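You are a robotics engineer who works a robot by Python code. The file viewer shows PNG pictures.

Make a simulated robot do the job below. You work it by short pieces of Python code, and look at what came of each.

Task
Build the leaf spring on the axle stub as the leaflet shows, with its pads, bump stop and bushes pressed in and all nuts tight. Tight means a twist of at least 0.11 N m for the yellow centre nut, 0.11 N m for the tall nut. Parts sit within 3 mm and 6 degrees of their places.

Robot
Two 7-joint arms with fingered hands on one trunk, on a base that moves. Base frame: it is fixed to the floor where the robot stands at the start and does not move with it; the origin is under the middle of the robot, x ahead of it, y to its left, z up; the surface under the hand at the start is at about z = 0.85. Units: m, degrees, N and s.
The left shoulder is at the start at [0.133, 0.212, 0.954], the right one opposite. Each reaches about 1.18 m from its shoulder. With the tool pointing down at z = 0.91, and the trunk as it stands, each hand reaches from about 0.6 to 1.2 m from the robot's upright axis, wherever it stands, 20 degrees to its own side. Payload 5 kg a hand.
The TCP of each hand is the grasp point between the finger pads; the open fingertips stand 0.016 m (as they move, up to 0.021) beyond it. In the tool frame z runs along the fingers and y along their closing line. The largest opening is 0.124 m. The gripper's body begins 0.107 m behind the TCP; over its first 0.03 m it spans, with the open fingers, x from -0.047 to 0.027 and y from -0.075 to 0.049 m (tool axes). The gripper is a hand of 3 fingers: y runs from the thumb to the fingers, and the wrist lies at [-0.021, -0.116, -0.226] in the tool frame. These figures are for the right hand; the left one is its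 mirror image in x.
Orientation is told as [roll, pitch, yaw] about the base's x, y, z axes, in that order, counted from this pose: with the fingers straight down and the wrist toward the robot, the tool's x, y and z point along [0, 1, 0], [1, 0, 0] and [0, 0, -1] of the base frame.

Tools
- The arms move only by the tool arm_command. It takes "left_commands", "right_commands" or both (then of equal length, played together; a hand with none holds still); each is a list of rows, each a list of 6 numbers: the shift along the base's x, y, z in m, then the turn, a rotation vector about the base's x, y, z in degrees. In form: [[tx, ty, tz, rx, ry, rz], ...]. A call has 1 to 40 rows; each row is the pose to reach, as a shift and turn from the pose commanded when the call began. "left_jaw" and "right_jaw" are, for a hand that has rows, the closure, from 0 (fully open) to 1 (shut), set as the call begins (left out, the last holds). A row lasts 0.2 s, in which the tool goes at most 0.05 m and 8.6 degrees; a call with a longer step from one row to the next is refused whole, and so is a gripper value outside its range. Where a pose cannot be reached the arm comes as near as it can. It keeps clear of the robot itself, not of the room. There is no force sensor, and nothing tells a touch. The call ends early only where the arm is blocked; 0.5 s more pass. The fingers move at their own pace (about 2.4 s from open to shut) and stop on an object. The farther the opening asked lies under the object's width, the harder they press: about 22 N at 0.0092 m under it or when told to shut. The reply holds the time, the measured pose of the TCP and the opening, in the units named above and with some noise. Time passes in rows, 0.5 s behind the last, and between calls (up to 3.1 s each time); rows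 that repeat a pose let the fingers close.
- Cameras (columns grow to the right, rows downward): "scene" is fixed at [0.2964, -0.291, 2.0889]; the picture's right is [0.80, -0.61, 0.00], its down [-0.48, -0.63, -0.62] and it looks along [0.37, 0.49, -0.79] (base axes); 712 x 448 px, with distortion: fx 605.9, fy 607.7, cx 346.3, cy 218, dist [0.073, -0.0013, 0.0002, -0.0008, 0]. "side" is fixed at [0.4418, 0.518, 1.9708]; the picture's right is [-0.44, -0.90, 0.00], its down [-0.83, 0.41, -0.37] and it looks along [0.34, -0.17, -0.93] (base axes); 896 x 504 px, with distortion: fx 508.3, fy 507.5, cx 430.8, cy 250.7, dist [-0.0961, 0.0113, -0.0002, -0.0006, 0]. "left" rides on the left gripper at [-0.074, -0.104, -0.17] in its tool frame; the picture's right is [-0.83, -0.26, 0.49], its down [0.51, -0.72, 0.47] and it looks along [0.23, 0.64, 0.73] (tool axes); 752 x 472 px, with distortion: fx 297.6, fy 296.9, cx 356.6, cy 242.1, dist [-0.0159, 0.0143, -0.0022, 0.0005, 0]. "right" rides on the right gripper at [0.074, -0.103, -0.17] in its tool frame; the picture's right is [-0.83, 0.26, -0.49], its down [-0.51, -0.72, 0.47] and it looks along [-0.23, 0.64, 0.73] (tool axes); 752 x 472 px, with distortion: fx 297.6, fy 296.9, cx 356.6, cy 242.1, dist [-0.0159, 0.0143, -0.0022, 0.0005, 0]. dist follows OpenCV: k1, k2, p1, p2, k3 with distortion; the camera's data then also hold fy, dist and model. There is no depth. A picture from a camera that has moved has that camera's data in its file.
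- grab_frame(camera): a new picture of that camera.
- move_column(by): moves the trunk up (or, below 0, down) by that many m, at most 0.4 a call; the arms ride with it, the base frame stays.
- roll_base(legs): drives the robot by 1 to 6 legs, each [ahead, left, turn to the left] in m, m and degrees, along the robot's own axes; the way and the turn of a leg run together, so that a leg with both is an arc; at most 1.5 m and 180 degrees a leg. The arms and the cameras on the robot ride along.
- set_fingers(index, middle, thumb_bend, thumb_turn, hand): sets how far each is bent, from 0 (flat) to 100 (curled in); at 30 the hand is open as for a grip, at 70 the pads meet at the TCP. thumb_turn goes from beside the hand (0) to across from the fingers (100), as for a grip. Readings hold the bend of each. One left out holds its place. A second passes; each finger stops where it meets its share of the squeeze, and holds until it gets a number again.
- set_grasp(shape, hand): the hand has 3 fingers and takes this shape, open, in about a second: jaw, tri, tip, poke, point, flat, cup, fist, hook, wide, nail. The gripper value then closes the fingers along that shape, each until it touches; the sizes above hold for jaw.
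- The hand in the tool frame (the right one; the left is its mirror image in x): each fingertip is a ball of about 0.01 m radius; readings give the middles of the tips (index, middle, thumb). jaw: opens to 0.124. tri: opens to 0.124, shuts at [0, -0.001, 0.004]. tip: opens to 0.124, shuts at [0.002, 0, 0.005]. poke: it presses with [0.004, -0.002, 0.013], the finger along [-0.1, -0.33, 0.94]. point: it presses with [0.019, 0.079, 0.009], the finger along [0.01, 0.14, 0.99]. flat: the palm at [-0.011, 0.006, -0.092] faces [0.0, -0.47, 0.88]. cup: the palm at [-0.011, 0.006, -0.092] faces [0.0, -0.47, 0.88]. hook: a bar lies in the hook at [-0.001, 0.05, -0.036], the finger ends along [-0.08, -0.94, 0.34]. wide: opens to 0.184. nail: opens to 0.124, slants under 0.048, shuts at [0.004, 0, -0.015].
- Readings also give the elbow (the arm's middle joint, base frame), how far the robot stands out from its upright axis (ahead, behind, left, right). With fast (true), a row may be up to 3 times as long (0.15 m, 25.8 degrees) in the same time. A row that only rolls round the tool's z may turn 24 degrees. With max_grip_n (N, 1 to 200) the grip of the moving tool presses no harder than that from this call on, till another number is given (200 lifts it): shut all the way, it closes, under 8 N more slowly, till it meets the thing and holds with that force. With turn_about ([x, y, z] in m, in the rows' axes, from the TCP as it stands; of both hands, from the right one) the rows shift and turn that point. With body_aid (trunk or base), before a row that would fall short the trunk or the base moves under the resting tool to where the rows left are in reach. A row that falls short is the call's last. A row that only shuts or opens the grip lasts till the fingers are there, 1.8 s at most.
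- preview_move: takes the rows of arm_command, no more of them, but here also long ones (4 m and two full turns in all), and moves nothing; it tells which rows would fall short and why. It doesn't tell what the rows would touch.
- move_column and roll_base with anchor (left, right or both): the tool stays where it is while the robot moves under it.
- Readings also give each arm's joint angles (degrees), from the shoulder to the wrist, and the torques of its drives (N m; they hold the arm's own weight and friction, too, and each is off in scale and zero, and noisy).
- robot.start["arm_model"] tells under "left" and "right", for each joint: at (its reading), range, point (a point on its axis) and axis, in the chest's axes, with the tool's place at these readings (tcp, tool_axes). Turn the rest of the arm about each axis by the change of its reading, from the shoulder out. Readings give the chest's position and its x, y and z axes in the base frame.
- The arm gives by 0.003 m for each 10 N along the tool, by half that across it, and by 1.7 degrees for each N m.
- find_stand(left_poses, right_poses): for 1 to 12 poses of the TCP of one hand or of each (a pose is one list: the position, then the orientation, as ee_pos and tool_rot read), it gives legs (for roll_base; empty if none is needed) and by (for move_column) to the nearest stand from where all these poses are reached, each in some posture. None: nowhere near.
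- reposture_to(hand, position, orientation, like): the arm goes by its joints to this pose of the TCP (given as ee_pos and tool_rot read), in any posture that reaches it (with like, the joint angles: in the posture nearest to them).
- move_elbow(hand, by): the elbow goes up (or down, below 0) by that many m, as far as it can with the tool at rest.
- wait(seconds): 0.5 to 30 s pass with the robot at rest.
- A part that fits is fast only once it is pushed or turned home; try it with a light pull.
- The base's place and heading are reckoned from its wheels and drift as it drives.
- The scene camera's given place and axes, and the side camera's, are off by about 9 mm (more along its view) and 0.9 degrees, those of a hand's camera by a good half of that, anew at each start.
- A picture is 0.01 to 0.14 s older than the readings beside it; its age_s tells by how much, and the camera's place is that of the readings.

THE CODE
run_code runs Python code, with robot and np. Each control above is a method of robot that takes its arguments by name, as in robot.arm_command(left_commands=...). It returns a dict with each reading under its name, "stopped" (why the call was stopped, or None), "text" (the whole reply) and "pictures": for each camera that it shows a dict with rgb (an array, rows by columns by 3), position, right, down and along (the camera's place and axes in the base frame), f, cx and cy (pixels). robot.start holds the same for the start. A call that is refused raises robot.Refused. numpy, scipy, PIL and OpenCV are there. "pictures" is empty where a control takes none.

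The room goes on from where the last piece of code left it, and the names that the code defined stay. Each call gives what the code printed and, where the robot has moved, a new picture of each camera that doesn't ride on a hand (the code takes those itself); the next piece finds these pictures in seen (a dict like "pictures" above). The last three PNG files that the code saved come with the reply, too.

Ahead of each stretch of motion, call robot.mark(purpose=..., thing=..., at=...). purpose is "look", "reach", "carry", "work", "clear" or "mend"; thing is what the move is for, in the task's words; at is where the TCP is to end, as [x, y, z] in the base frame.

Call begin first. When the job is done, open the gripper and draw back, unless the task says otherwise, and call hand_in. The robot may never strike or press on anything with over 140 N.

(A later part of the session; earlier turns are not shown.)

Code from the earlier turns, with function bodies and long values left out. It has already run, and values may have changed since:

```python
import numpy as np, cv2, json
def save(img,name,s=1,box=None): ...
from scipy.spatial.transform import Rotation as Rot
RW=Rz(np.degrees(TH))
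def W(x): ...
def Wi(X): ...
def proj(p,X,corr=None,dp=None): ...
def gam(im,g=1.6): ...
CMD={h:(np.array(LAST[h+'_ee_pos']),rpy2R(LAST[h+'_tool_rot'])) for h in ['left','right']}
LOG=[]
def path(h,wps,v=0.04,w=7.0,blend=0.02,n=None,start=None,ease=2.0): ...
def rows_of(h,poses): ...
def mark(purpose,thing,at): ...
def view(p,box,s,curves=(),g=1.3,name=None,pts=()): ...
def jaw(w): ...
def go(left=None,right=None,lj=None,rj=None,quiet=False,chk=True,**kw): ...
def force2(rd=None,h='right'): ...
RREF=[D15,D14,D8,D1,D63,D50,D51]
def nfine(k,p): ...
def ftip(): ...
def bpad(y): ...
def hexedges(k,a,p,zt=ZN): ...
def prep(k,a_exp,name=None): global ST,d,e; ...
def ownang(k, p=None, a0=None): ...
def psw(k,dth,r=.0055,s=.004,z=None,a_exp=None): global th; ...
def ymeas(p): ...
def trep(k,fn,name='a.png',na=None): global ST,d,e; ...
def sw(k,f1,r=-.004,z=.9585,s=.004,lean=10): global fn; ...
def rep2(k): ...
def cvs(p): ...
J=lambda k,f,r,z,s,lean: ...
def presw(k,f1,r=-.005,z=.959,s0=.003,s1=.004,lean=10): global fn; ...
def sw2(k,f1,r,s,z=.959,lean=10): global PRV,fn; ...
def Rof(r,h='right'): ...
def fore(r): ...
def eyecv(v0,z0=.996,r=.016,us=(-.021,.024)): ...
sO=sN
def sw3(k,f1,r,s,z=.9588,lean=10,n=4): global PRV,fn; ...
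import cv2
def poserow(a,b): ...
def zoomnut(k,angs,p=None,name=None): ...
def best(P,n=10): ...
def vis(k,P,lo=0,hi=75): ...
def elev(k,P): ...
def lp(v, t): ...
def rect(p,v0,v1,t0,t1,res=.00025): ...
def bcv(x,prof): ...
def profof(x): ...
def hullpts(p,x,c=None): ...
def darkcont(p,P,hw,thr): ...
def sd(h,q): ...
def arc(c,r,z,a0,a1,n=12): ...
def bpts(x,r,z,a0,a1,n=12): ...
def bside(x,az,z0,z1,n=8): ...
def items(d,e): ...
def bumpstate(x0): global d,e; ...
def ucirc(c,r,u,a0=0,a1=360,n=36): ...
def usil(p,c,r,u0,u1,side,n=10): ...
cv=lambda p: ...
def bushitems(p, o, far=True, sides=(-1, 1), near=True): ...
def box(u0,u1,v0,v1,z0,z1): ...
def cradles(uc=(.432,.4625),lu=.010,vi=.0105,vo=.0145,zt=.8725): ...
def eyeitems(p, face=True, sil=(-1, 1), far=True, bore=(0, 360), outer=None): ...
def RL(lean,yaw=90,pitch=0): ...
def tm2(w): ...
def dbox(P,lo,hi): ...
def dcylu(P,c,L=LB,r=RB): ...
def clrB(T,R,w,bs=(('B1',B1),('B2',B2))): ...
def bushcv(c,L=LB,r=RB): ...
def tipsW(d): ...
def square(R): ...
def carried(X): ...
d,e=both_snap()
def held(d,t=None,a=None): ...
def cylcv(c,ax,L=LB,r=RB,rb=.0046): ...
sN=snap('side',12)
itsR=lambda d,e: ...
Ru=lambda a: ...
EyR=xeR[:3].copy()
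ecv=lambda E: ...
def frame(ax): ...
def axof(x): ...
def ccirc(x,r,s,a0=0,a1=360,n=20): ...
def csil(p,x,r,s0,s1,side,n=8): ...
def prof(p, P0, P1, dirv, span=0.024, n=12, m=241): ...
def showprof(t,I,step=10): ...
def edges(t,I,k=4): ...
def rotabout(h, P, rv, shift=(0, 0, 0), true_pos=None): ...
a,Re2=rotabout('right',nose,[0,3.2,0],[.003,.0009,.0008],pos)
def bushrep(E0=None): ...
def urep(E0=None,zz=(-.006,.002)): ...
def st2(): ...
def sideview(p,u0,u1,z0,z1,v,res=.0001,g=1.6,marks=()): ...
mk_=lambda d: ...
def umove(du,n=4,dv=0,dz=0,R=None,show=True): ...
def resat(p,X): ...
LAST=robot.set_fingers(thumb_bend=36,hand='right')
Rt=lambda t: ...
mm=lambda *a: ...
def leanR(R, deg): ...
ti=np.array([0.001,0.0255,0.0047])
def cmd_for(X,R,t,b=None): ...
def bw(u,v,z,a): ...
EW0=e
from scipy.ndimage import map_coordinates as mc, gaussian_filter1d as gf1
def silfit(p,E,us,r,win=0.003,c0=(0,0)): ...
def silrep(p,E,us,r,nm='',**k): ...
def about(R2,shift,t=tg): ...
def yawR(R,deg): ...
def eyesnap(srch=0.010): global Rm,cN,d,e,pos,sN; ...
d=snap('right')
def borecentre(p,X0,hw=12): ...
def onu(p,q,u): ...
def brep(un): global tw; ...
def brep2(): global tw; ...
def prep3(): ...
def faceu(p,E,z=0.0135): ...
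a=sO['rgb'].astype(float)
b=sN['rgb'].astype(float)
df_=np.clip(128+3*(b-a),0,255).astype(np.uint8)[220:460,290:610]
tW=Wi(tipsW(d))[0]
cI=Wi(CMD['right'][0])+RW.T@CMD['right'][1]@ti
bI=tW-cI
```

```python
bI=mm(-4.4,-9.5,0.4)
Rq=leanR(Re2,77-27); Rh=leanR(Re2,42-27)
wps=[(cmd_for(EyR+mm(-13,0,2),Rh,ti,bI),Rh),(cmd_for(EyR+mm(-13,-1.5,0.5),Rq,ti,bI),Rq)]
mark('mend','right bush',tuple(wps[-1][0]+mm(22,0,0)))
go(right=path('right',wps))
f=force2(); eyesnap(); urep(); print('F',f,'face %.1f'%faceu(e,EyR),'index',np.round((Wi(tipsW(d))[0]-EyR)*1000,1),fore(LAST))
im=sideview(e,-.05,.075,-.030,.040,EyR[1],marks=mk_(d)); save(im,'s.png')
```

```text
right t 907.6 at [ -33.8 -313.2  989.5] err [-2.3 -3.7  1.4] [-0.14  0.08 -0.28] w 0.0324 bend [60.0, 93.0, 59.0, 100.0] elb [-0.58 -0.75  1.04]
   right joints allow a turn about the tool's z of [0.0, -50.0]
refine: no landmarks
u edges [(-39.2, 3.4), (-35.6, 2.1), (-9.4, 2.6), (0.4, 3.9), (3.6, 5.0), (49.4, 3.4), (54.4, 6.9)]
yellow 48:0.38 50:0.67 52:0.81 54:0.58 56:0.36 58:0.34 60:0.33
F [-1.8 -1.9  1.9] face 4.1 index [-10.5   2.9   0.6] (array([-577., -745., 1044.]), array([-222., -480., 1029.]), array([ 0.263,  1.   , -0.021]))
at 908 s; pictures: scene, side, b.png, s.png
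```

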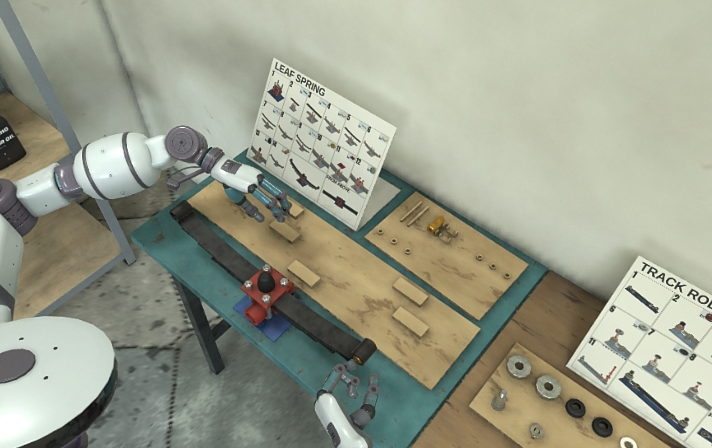

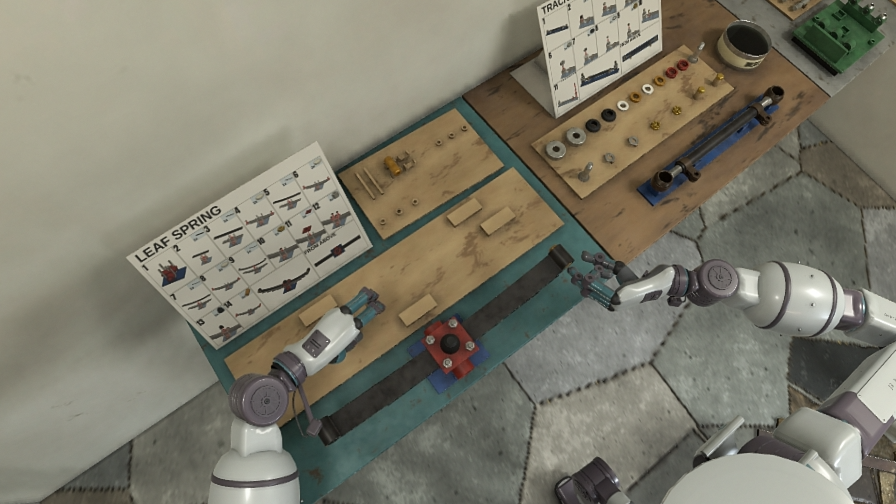

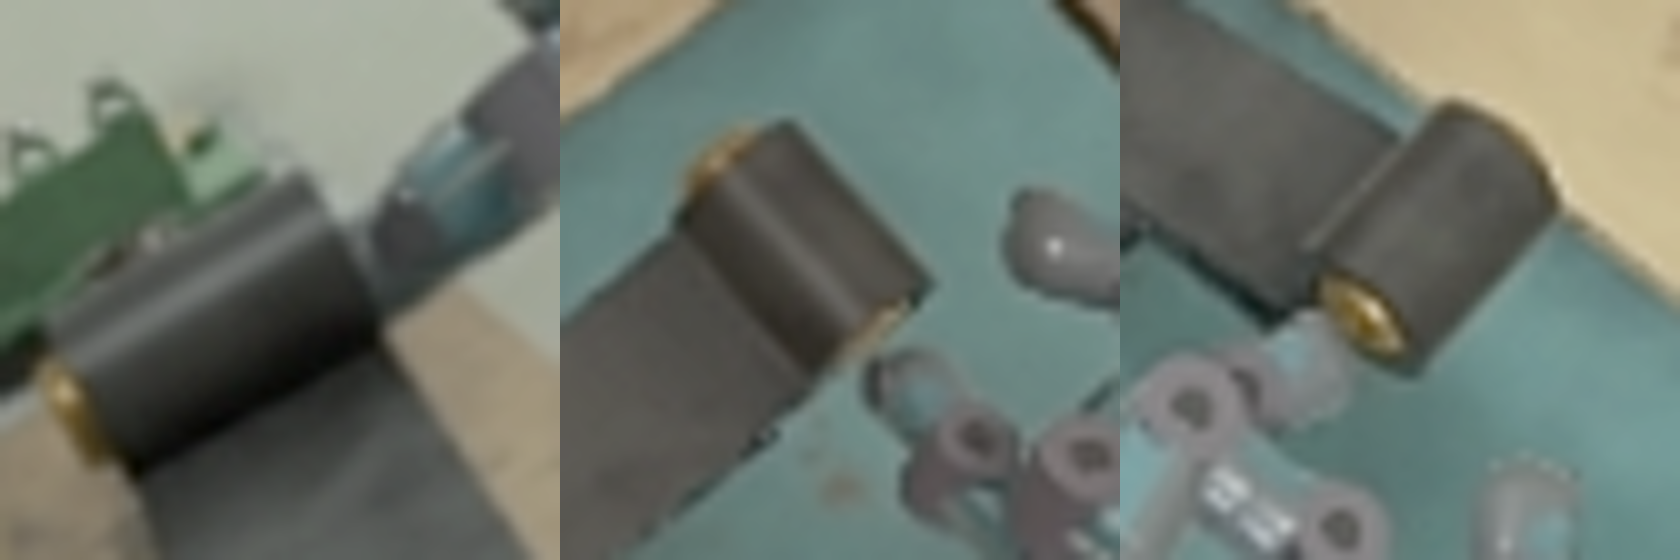

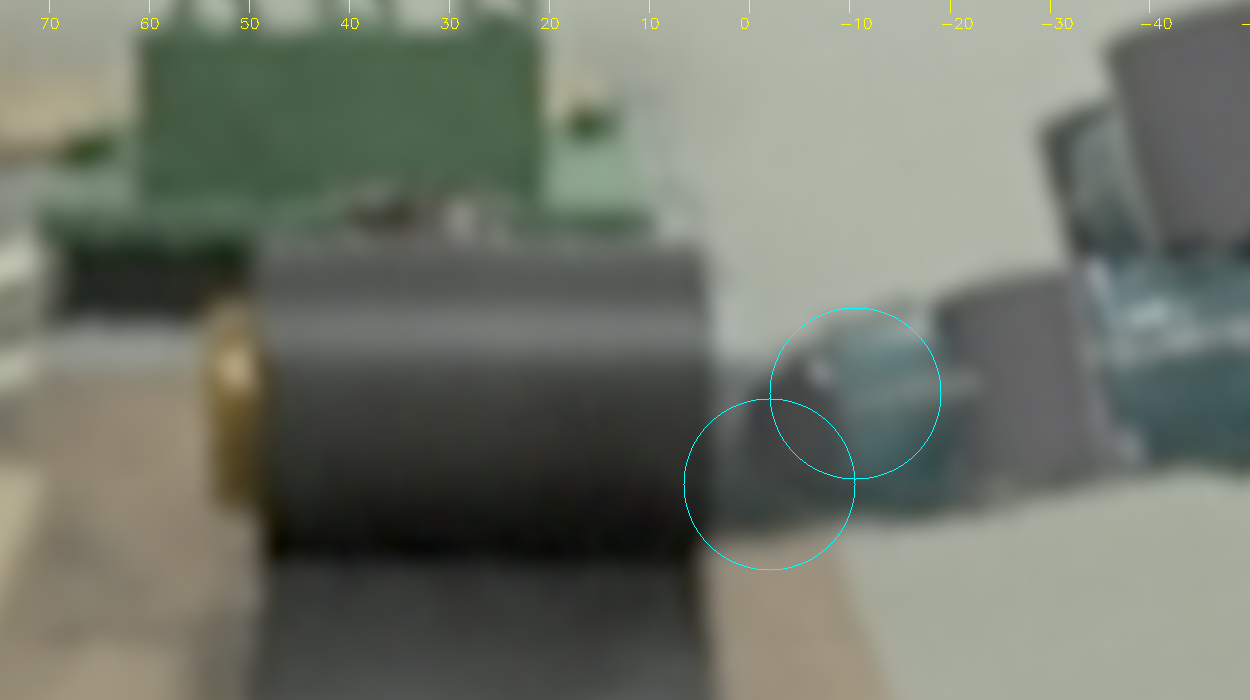

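```python
f0_=force2()
pp=path('right',[about(Rq,mm(1,0,1.5))],n=1); pp+=path('right',[about(Rq,mm(12,0,1.5))],n=4,start=pp[-1])
go(right=pp,quiet=True); f=force2(); print(f-f0_)
if f[0]-f0_[0]<4.5:
    go(right=path('right',[about(Rq,mm(11,0,0))],n=4),quiet=True); print(force2()-f0_)
eyesnap(); urep()
im=sideview(e,-.035,.09,-.030,.040,EyR[1]); save(im,'s.png')
```

```text
[ 0.1 -0.5 -0.1]
[1.4 1.2 3.2]
right refined n 2 / 2 dp [-0.3 -4.  -3.8] [-0.03  0.01 -0.02] med res 0.06
u edges [(-49.8, 3.5), (-47.6, 3.1), (-33.6, 2.0), (-16.4, 3.6), (-11.2, 2.6), (-0.4, 2.1), (51.0, 4.3)]
yellow 50:0.63 52:0.77 54:0.93 56:0.96 58:0.97 60:0.97
at 910 s; pictures: scene, side, b.png, s.png
```

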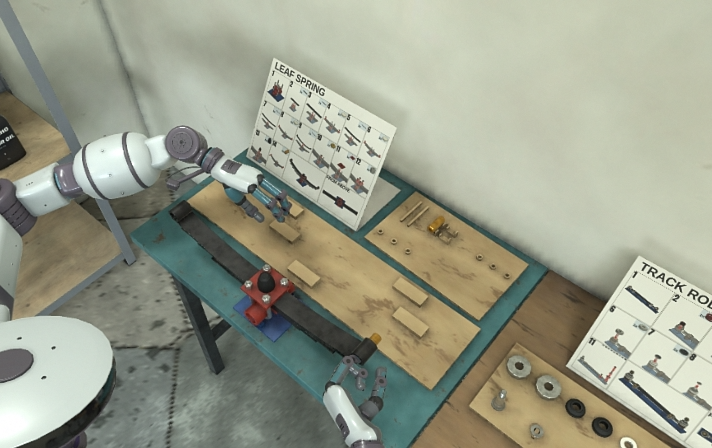

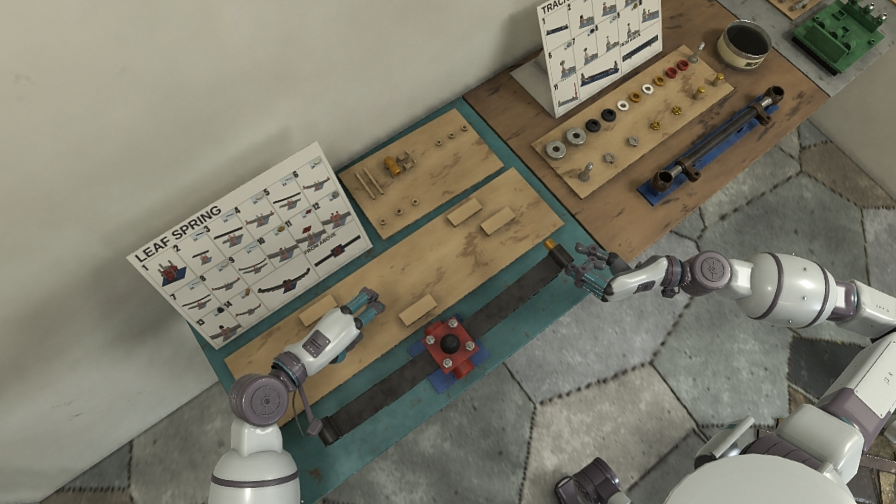

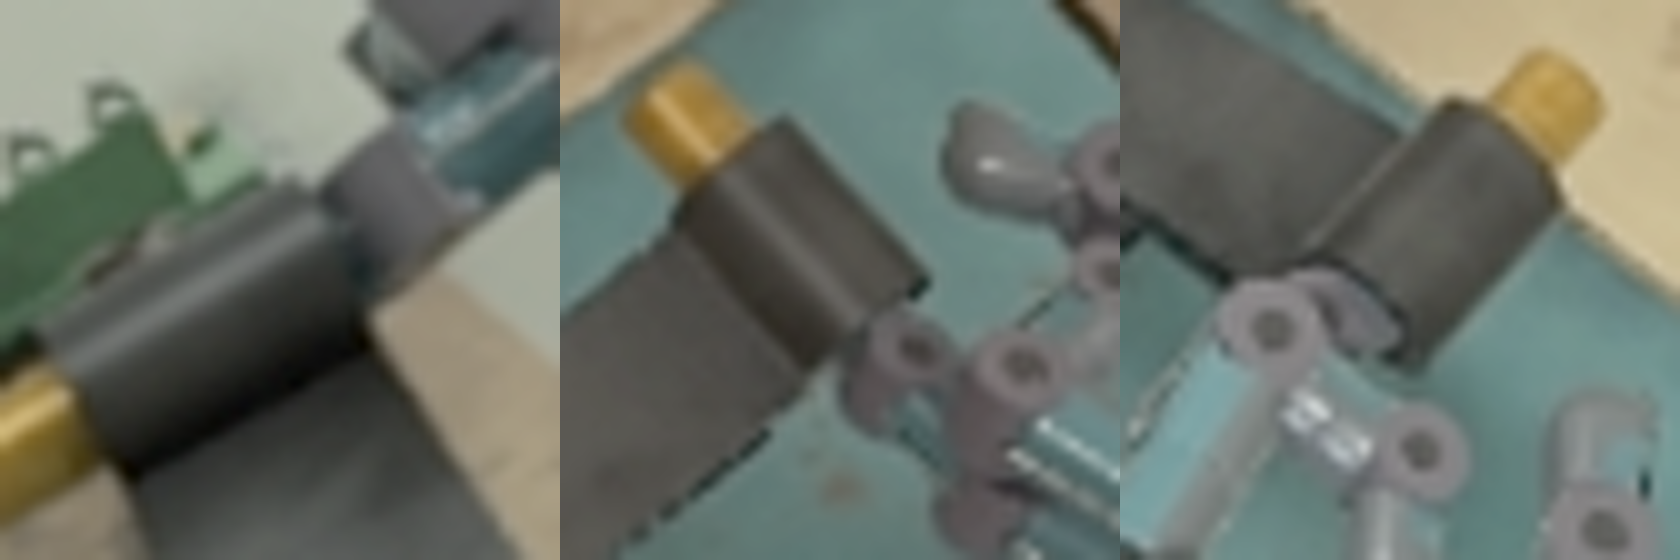

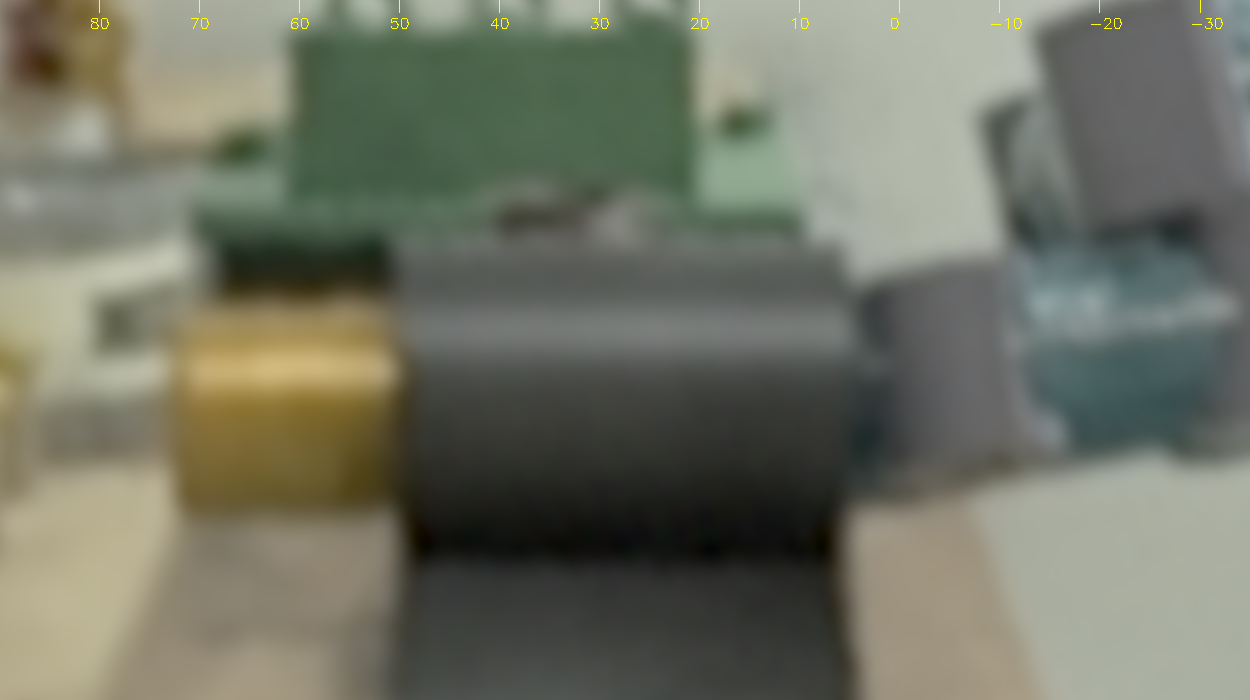

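```python
def aboutL(R,deg):
    l=R@(np.array([0.0023,0.039,0.0008])/np.linalg.norm([0.0023,0.039,0.0008]))
    return Rot.from_rotvec(-l*np.radians(deg)).as_matrix()@R
Rf=square(aboutL(Re2,-46)); print(np.round(RW.T@Rf,3))
tm=np.array([0.0018,-0.0013,0.004])   # middle of the closed pinch
bF=mm(-2,-7.7,1.5)
c0=Wi(CMD['right'][0])
def bw2(u,v,z,R,t=ti,b=None): return (cmd_for(EyR+mm(u,v,z),R,t,mm(-3.5,-8.5,1) if b is None else b),R)
end=bw2(63,-1,-1,Rf,tm,bF)
mark('mend','right bush',tuple(end[0]))
pp=path('right',[(c0+mm(-25,0,0),Rq)],n=3)
pp+=path('right',[bw2(-20,4,27,leanR(Re2,31)),bw2(5,14,49,Re2),bw2(52,23,49,square(aboutL(Re2,-27))),bw2(65,-1,23,square(aboutL(Re2,-42)),tm,bF),end],start=pp[-1],blend=0.01)
print(len(pp)); go(right=pp)
f=force2(); eyesnap(); tw=Wi(tipsW(d)); print('F',f,'face %.1f'%faceu(e,EyR),np.round((tw-EyR)*1000,1),np.round((tw.mean(0)-EyR)*1000,1),fore(LAST))
im=sideview(e,-.01,.11,-.030,.040,EyR[1],marks=mk_(d)); save(im,'s.png')
c=proj(d,W(np.array([EyR+mm(55,0,0)])))[0]
view(d,(c[0]-80,c[1]-60,c[0]+60,c[1]+60),6,g=1.8,name='a.png')
```

```text
[[-0.943  0.062 -0.328]
 [-0.026  0.966  0.259]
 [ 0.333  0.253 -0.909]]
19
right t 914.9 at [  42.2 -286.9  993.9] err [-2.5 -2.   0.8] [ 0.16  0.08 -0.04] w 0.0306 bend [59.0, 93.0, 59.0, 100.0] elb [-0.25 -0.67  1.12]
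   right joints allow a turn about the tool's z of [240.0, -110.0]
right refined n 40 / 40 dp [ 1.3 -4.3  0.6] [ 0.01 -0.06  0.22] med res 0.11
F [-0.   0.2  0.4] face 4.7 [[ 64.5  25.9   3.8]
 [ 63.9 -24.5  -8.4]] [64.2  0.7 -2.3] (array([-253., -670., 1118.]), array([ 129., -457., 1162.]), array([0.241, 0.939, 0.024]))
at 915 s; pictures: scene, side, s.png, a.png
```

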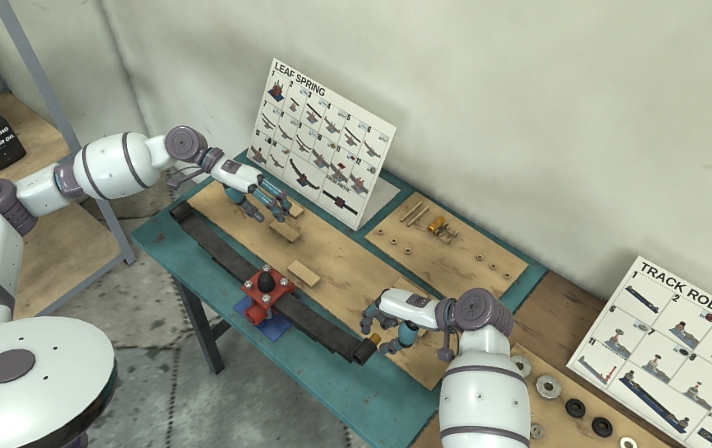

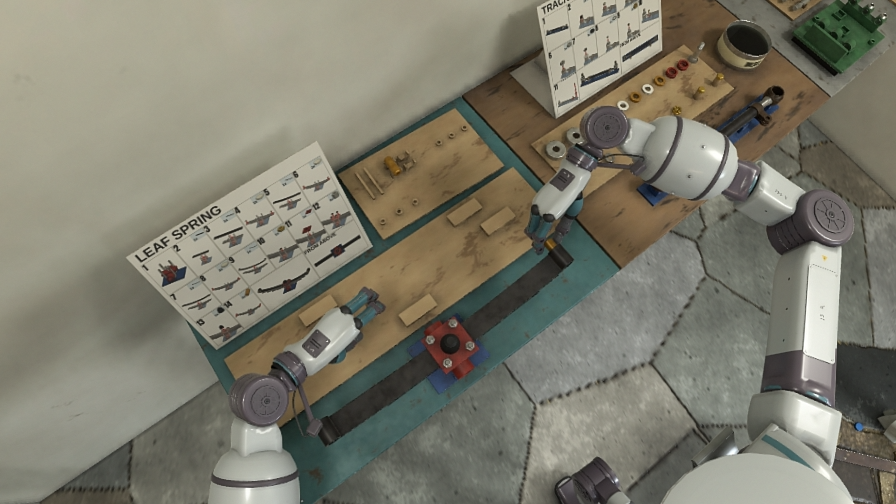

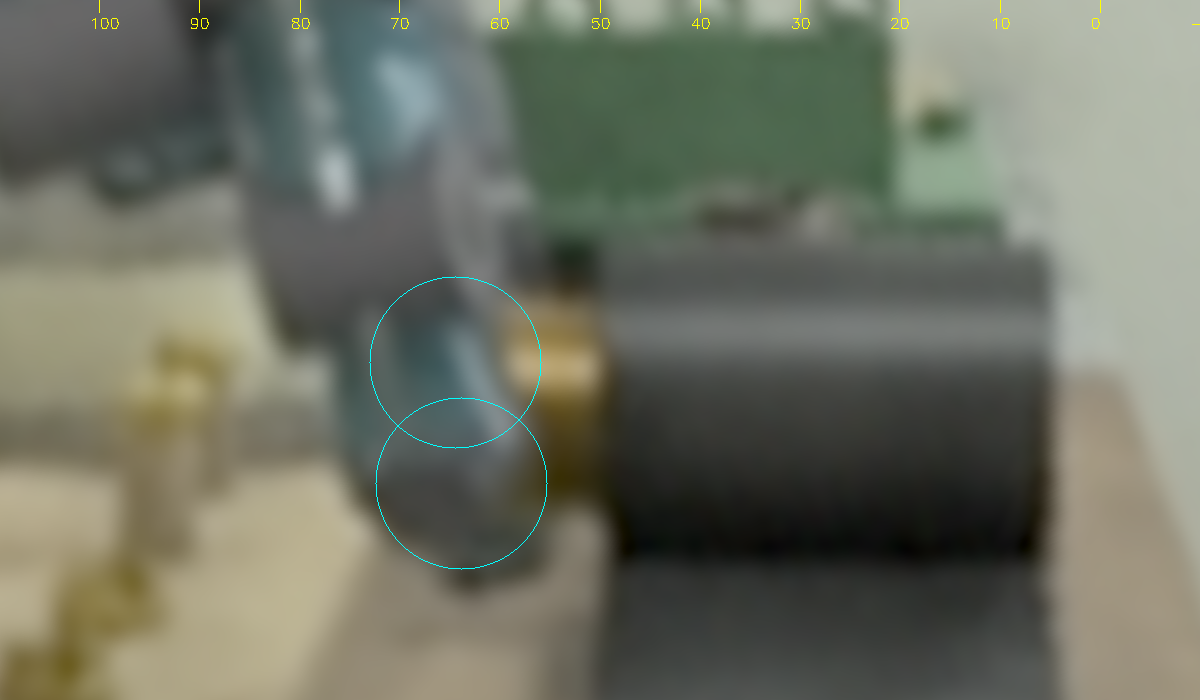

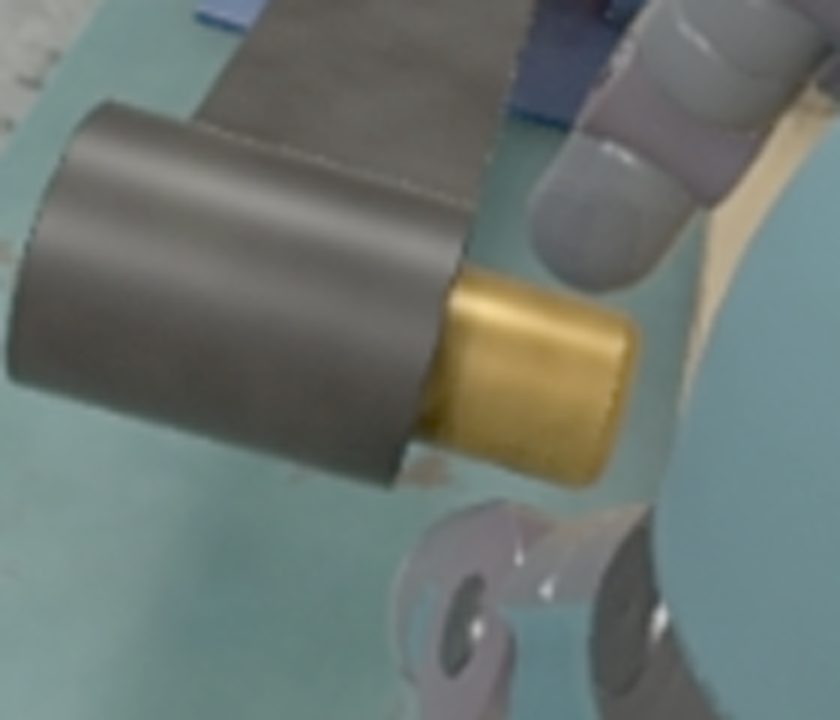

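```python
RREF.append(d)
go(right=[CMD['right']]*3,rj=jaw(.010),quiet=True)
ft=np.array(LAST['right_fingertips']); print(np.linalg.norm(ft[0]-ft[2]),LAST['right_gripper_width'],force2())
go(right=path('right',[about(Rf,mm(24,0.4,0.6))],n=6))
def frep():
    global tw
    ft=np.array(LAST['right_fingertips']); f=force2(); eyesnap(); tw=Wi(tipsW(d)); m=(tw.mean(0)-EyR)*1000
    print('tipdist %.1f'%(1000*np.linalg.norm(ft[0]-ft[2])),'F',f,'face %.1f'%faceu(e,EyR),'pinch',np.round(m,1))
    us=[u for u in np.arange(54,m[0]-10,4)]
    if len(us)>1:
        silrep(d,EyR,np.array(us)/1000,.0106,'hand bush',win=.0025); silrep(e,EyR,np.array(us)/1000,.0106,'left bush',win=.002)
    silrep(d,EyR,np.array([12,20,28,36,44])/1000,.0162,'hand eye',win=.002)
    im=sideview(e,-.01,.11,-.030,.040,EyR[1],marks=mk_(d)); save(im,'s.png')
    c=proj(d,W(np.array([EyR+mm(55,0,0)])))[0]
    view(d,(c[0]-80,c[1]-60,c[0]+80,c[1]+60),6,g=1.8,name='a.png')
frep()
```

```text
0.03448202430252609 0.0152 [-0.3  0.3  0.3]
right t 918.3 at [  65.4 -287.8  995.4] err [-3.3 -3.3  1.7] [ 0.15 -0.02 -0.07] w 0.0131 bend [64.0, 100.0, 65.0, 100.0] elb [-0.24 -0.66  1.12]
   right joints allow a turn about the tool's z of [240.0, -100.0]
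right refined n 56 / 57 dp [ 1.4 -5.3  0.9] [-0.01 -0.08  0.21] med res 0.13
tipdist 36.1 F [-0.5  0.4  0.3] face 5.6 pinch [87.5 -0.1 -0.9]
hand bush n [0.   0.74 0.67] mid [-0.82 -0.18 -0.02 -0.21 -0.58 -0.48] dia [21.3 20.  19.9 19.3 18.5 18.4] at0 -0.53 slope 0.13 deg
left bush n [-0.   -0.14  0.99] mid [-0.23 -0.03  0.12  0.32  0.3   0.61] dia [21.3 21.7 21.5 21.4 20.7 21.3] at0 -2.28 slope 2.20 deg
hand eye n [0.   0.74 0.67] mid [-0.18 -0.18  0.05 -0.09 -0.02] dia [33.7 33.5 33.7 33.1 32.9] at0 -0.22 slope 0.29 deg
at 918 s; pictures: scene, side, s.png, a.png
```

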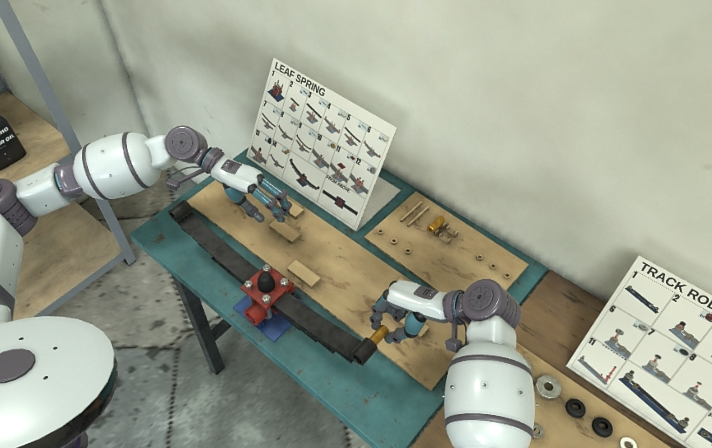

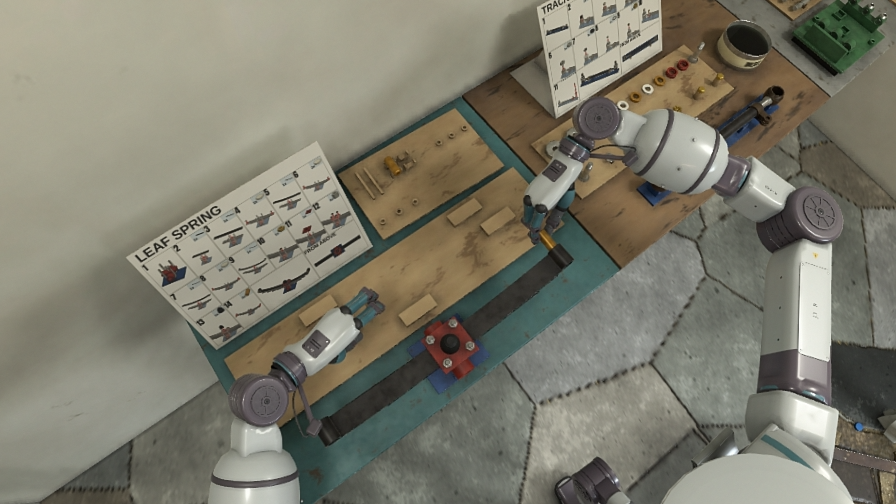

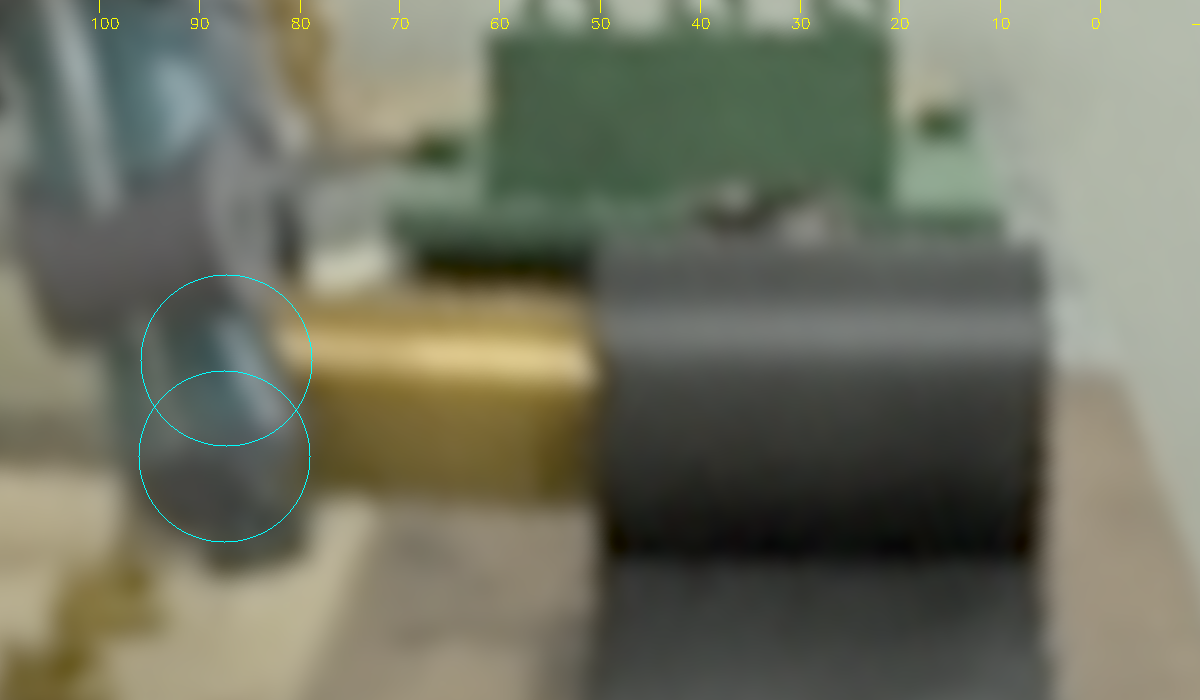

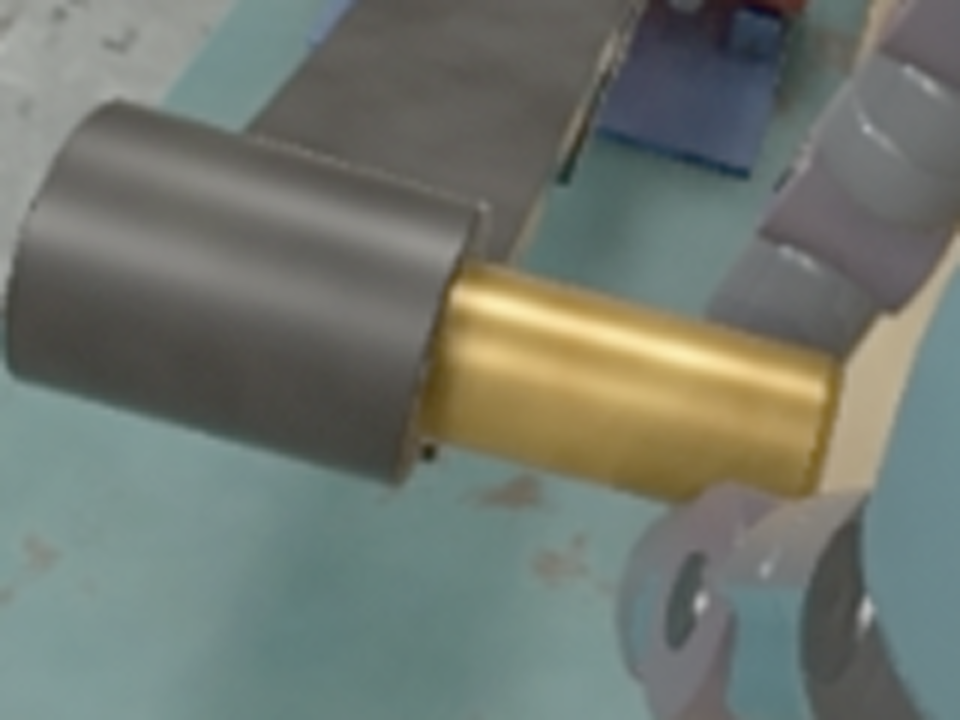

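```python
def endu(p,u0,u1,off=(0,0)):
    us=np.arange(u0,u1,0.1)/1000; C=Wi(np.array(p['position']))
    uv=proj(p,W(np.c_[us+EyR[0],np.full(us.size,EyR[1]+off[0]),np.full(us.size,EyR[2]+off[1])]))
    I=cv2.remap(p['rgb'].astype(np.float32),uv[None,:,0].astype(np.float32),uv[None,:,1].astype(np.float32),cv2.INTER_CUBIC)[0]
    y=(I[:,0]-I[:,2])/I.sum(1); g=np.abs(gf1(y,4,order=1)); k=np.argmax(g); return us[k]*1000
Cc=Wi(np.array(d['position']))-EyR; print(Cc)
nn_=Cc[1:]/np.linalg.norm(Cc[1:])
print('outer end',endu(d,90,105,nn_*0.009),'far face',endu(d,45,60,nn_*0.0162))
go(right=path('right',[about(Rf,mm(2.6,0,-0.6))],n=2),quiet=True); print(force2())
eyesnap(); print('outer end',endu(d,92,108,nn_*0.009),'far face',endu(d,45,60,nn_*0.0162))
silrep(e,EyR,np.arange(56,78,4)/1000,.0106,'left bush',win=.003)
c=proj(d,W(np.array([EyR+mm(55,0,0)])))[0]
view(d,(c[0]-80,c[1]-60,c[0]+80,c[1]+60),6,g=1.8,name='a.png')
```

```text
[ 0.0686 -0.1418  0.1555]
outer end 94.99999999999972 far face 50.50000000000008
[0.1 0.4 0.2]
right refined n 51 / 52 dp [ 2.3 -6.3  0.2] [-0.01 -0.09  0.17] med res 0.11
outer end 97.49999999999969 far face 51.700000000000095
left bush n [-0.   -0.14  0.99] mid [-0.74 -0.61 -0.37 -0.14  0.88  0.25] dia [21.6 21.5 21.4 21.3 22.8 22. ] at0 -4.68 slope 3.95 deg
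at 919 s; pictures: scene, side, a.png
```

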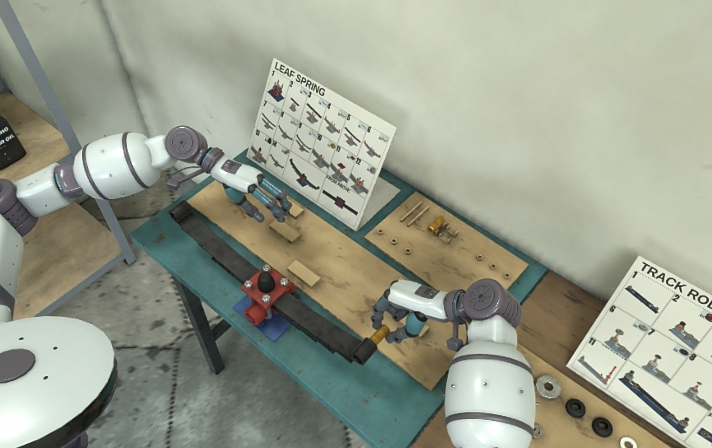

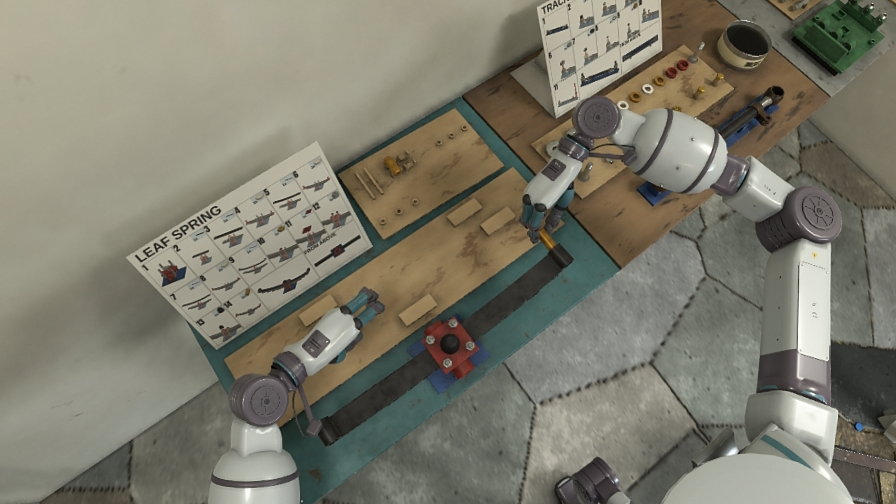

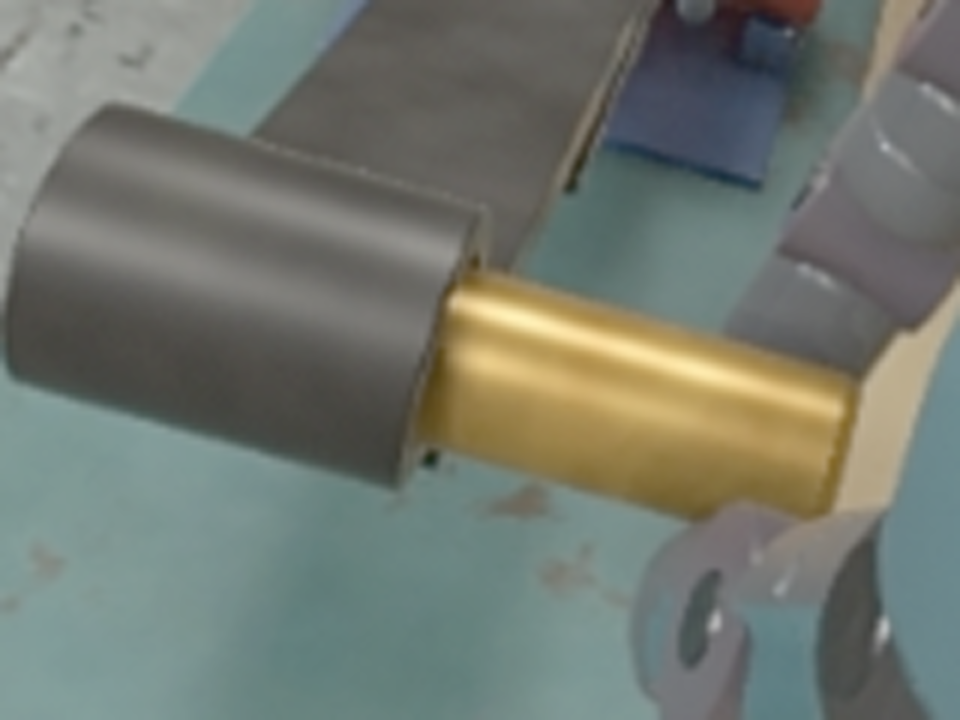

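```python
go(right=path('right',[about(Rf,mm(1.6,0,-1.3))],n=2),quiet=True); print(force2())
eyesnap(); print('outer end',endu(d,92,108,nn_*0.009),'far face',endu(d,45,60,nn_*0.0162))
a=silrep(e,EyR,np.arange(56,72,4)/1000,.0106,'left bush',win=.003)
c=proj(d,W(np.array([EyR+mm(55,0,0)])))[0]
view(d,(c[0]-80,c[1]-60,c[0]+80,c[1]+60),6,g=1.8,name='b.png')
if a[1]+a[0]*0.052>-0.002:
    mark('work','right bush',tuple(Wi(CMD['right'][0])+mm(-30,0,0)))
    go(right=path('right',[about(Rf,mm(-9,0,0))],n=5),quiet=True)
    frep(); print('outer end',endu(d,84,100,nn_*0.009),'far face',endu(d,42,58,nn_*0.0162))
```

```text
[-0.4  0.8  0.4]
right refined n 62 / 64 dp [ 1.1 -4.3  1.4] [-0.02 -0.04  0.21] med res 0.14
outer end 99.79999999999956 far face 51.000000000000085
left bush n [-0.   -0.14  0.99] mid [-1.57 -1.69 -1.58 -1.52] dia [21.4 21.3 21.2 21.4] at0 -1.98 slope 0.36 deg
right refined n 49 / 49 dp [ 0.9 -5.2  0.3] [-0.05 -0.12  0.11] med res 0.11
tipdist 35.6 F [-0.7  0.8  0.1] face 4.0 pinch [82.6 -0.6 -5. ]
hand bush n [0.   0.73 0.68] mid [-0.3  -0.49 -0.65 -0.84 -1.06] dia [21.  21.1 20.7 20.8 20.7] at0 2.23 slope -2.68 deg
left bush n [-0.   -0.14  0.99] mid [-0.69 -0.83 -0.77 -0.84 -1.06] dia [21.3 21.4 21.3 21.4 21.2] at0 0.31 slope -1.06 deg
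hand eye n [0.   0.73 0.68] mid [-0.35 -0.53 -0.22 -0.33 -0.22] dia [33.7 33.1 33.5 33.1 33.1] at0 -0.49 slope 0.33 deg
outer end 90.9999999999996 far face 49.0000000000001
at 921 s; pictures: scene, side, b.png, s.png, a.png
```

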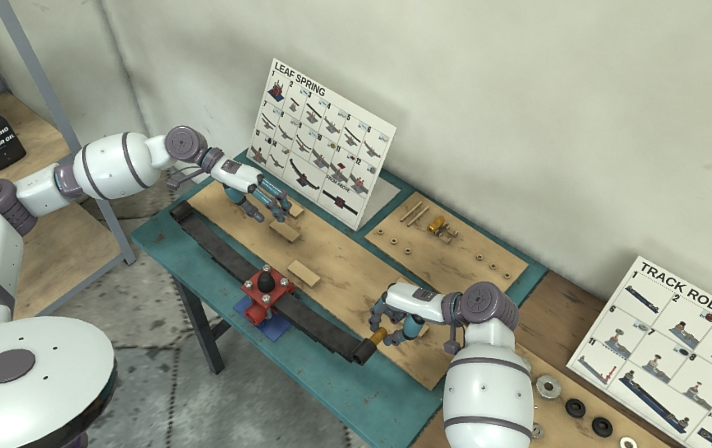

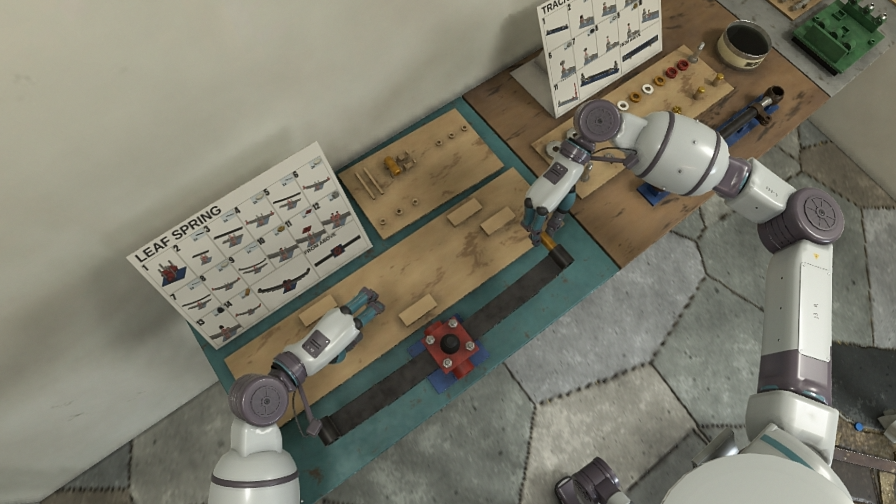

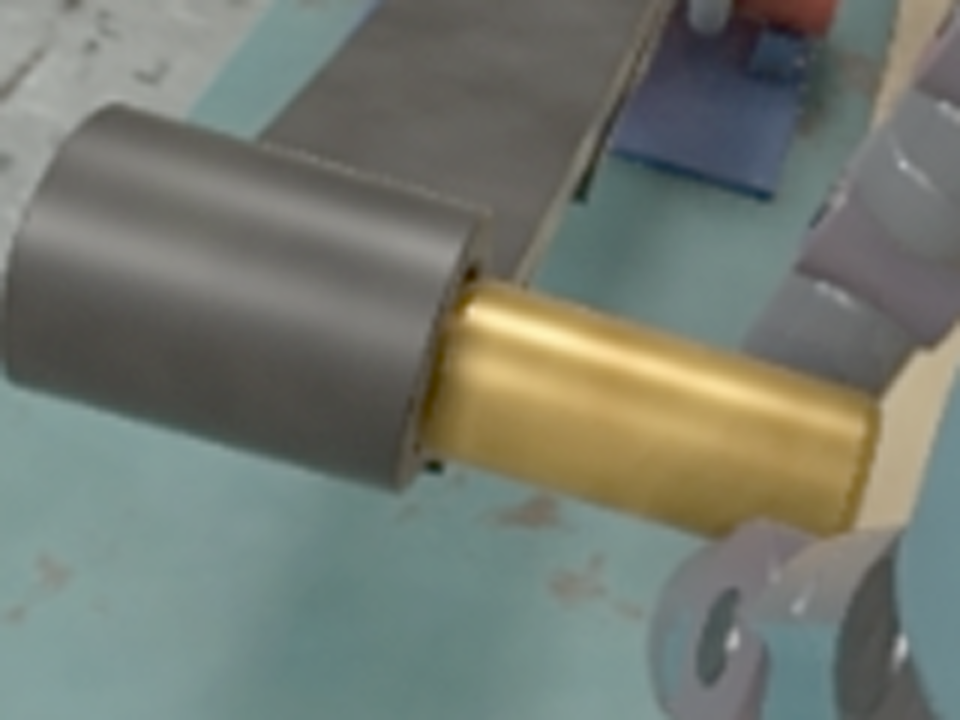

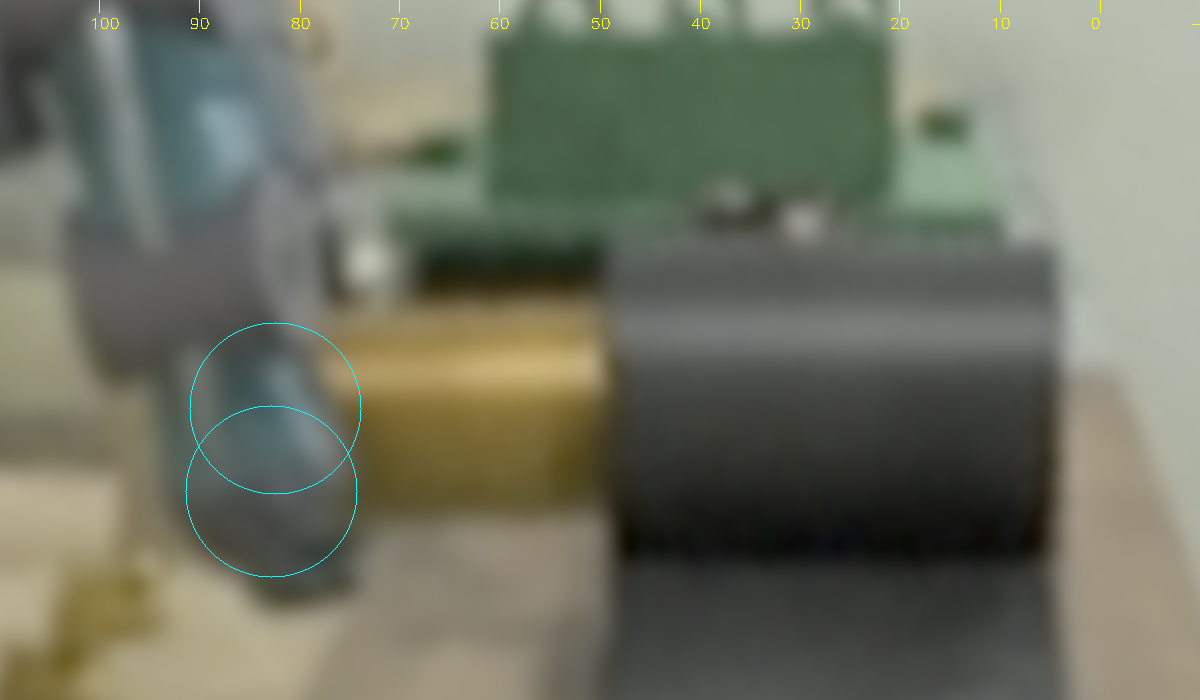

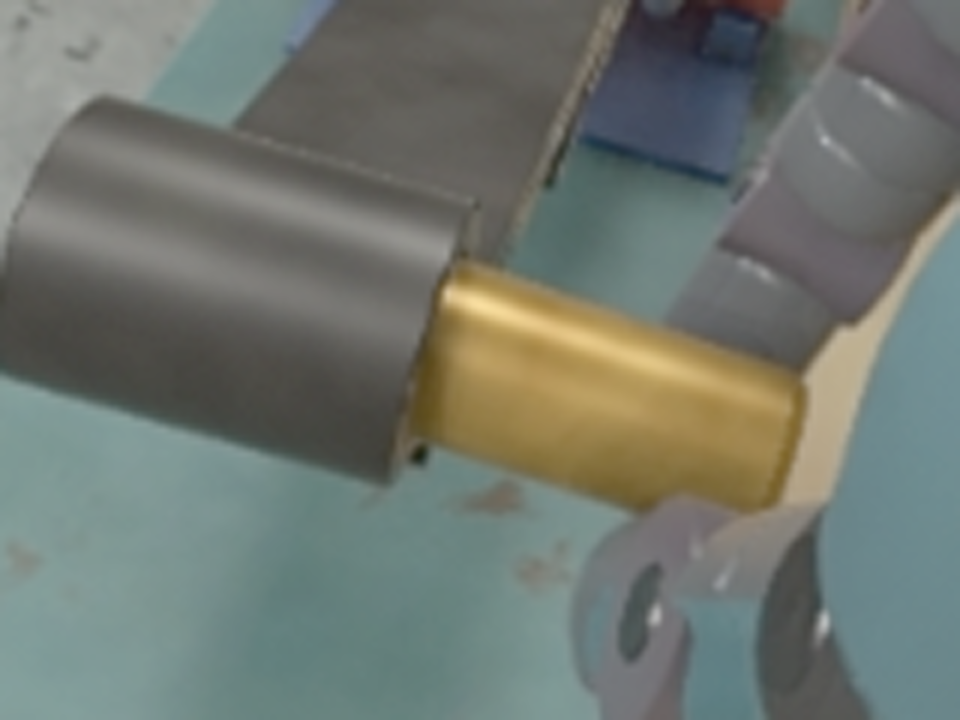

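```python
go(right=path('right',[about(Rf,mm(-11,0.8,1.1))],n=4),quiet=True); f=force2(); print(f)
if f[0]>-3:
    go(right=path('right',[about(Rf,mm(-12,0,0))],n=4),quiet=True)
frep(); print('outer end',endu(d,60,80,nn_*0.009),'far face',endu(d,42,56,nn_*0.0162))
```

```text
[-0.1 -0.2  1.4]
right refined n 47 / 47 dp [ 0.  -6.5 -0.2] [-0.01 -0.06  0.13] med res 0.1
tipdist 35.8 F [-0.8  0.6  0.8] face 3.0 pinch [60.4 -0.1 -2.3]
hand eye n [0.   0.74 0.67] mid [-0.25 -0.05 -0.29 -0.21 -0.24] dia [33.6 33.7 33.1 33.  32.9] at0 -0.15 slope -0.11 deg
outer end 68.60000000000012 far face 48.30000000000009
at 924 s; pictures: scene, side, s.png, a.png
```

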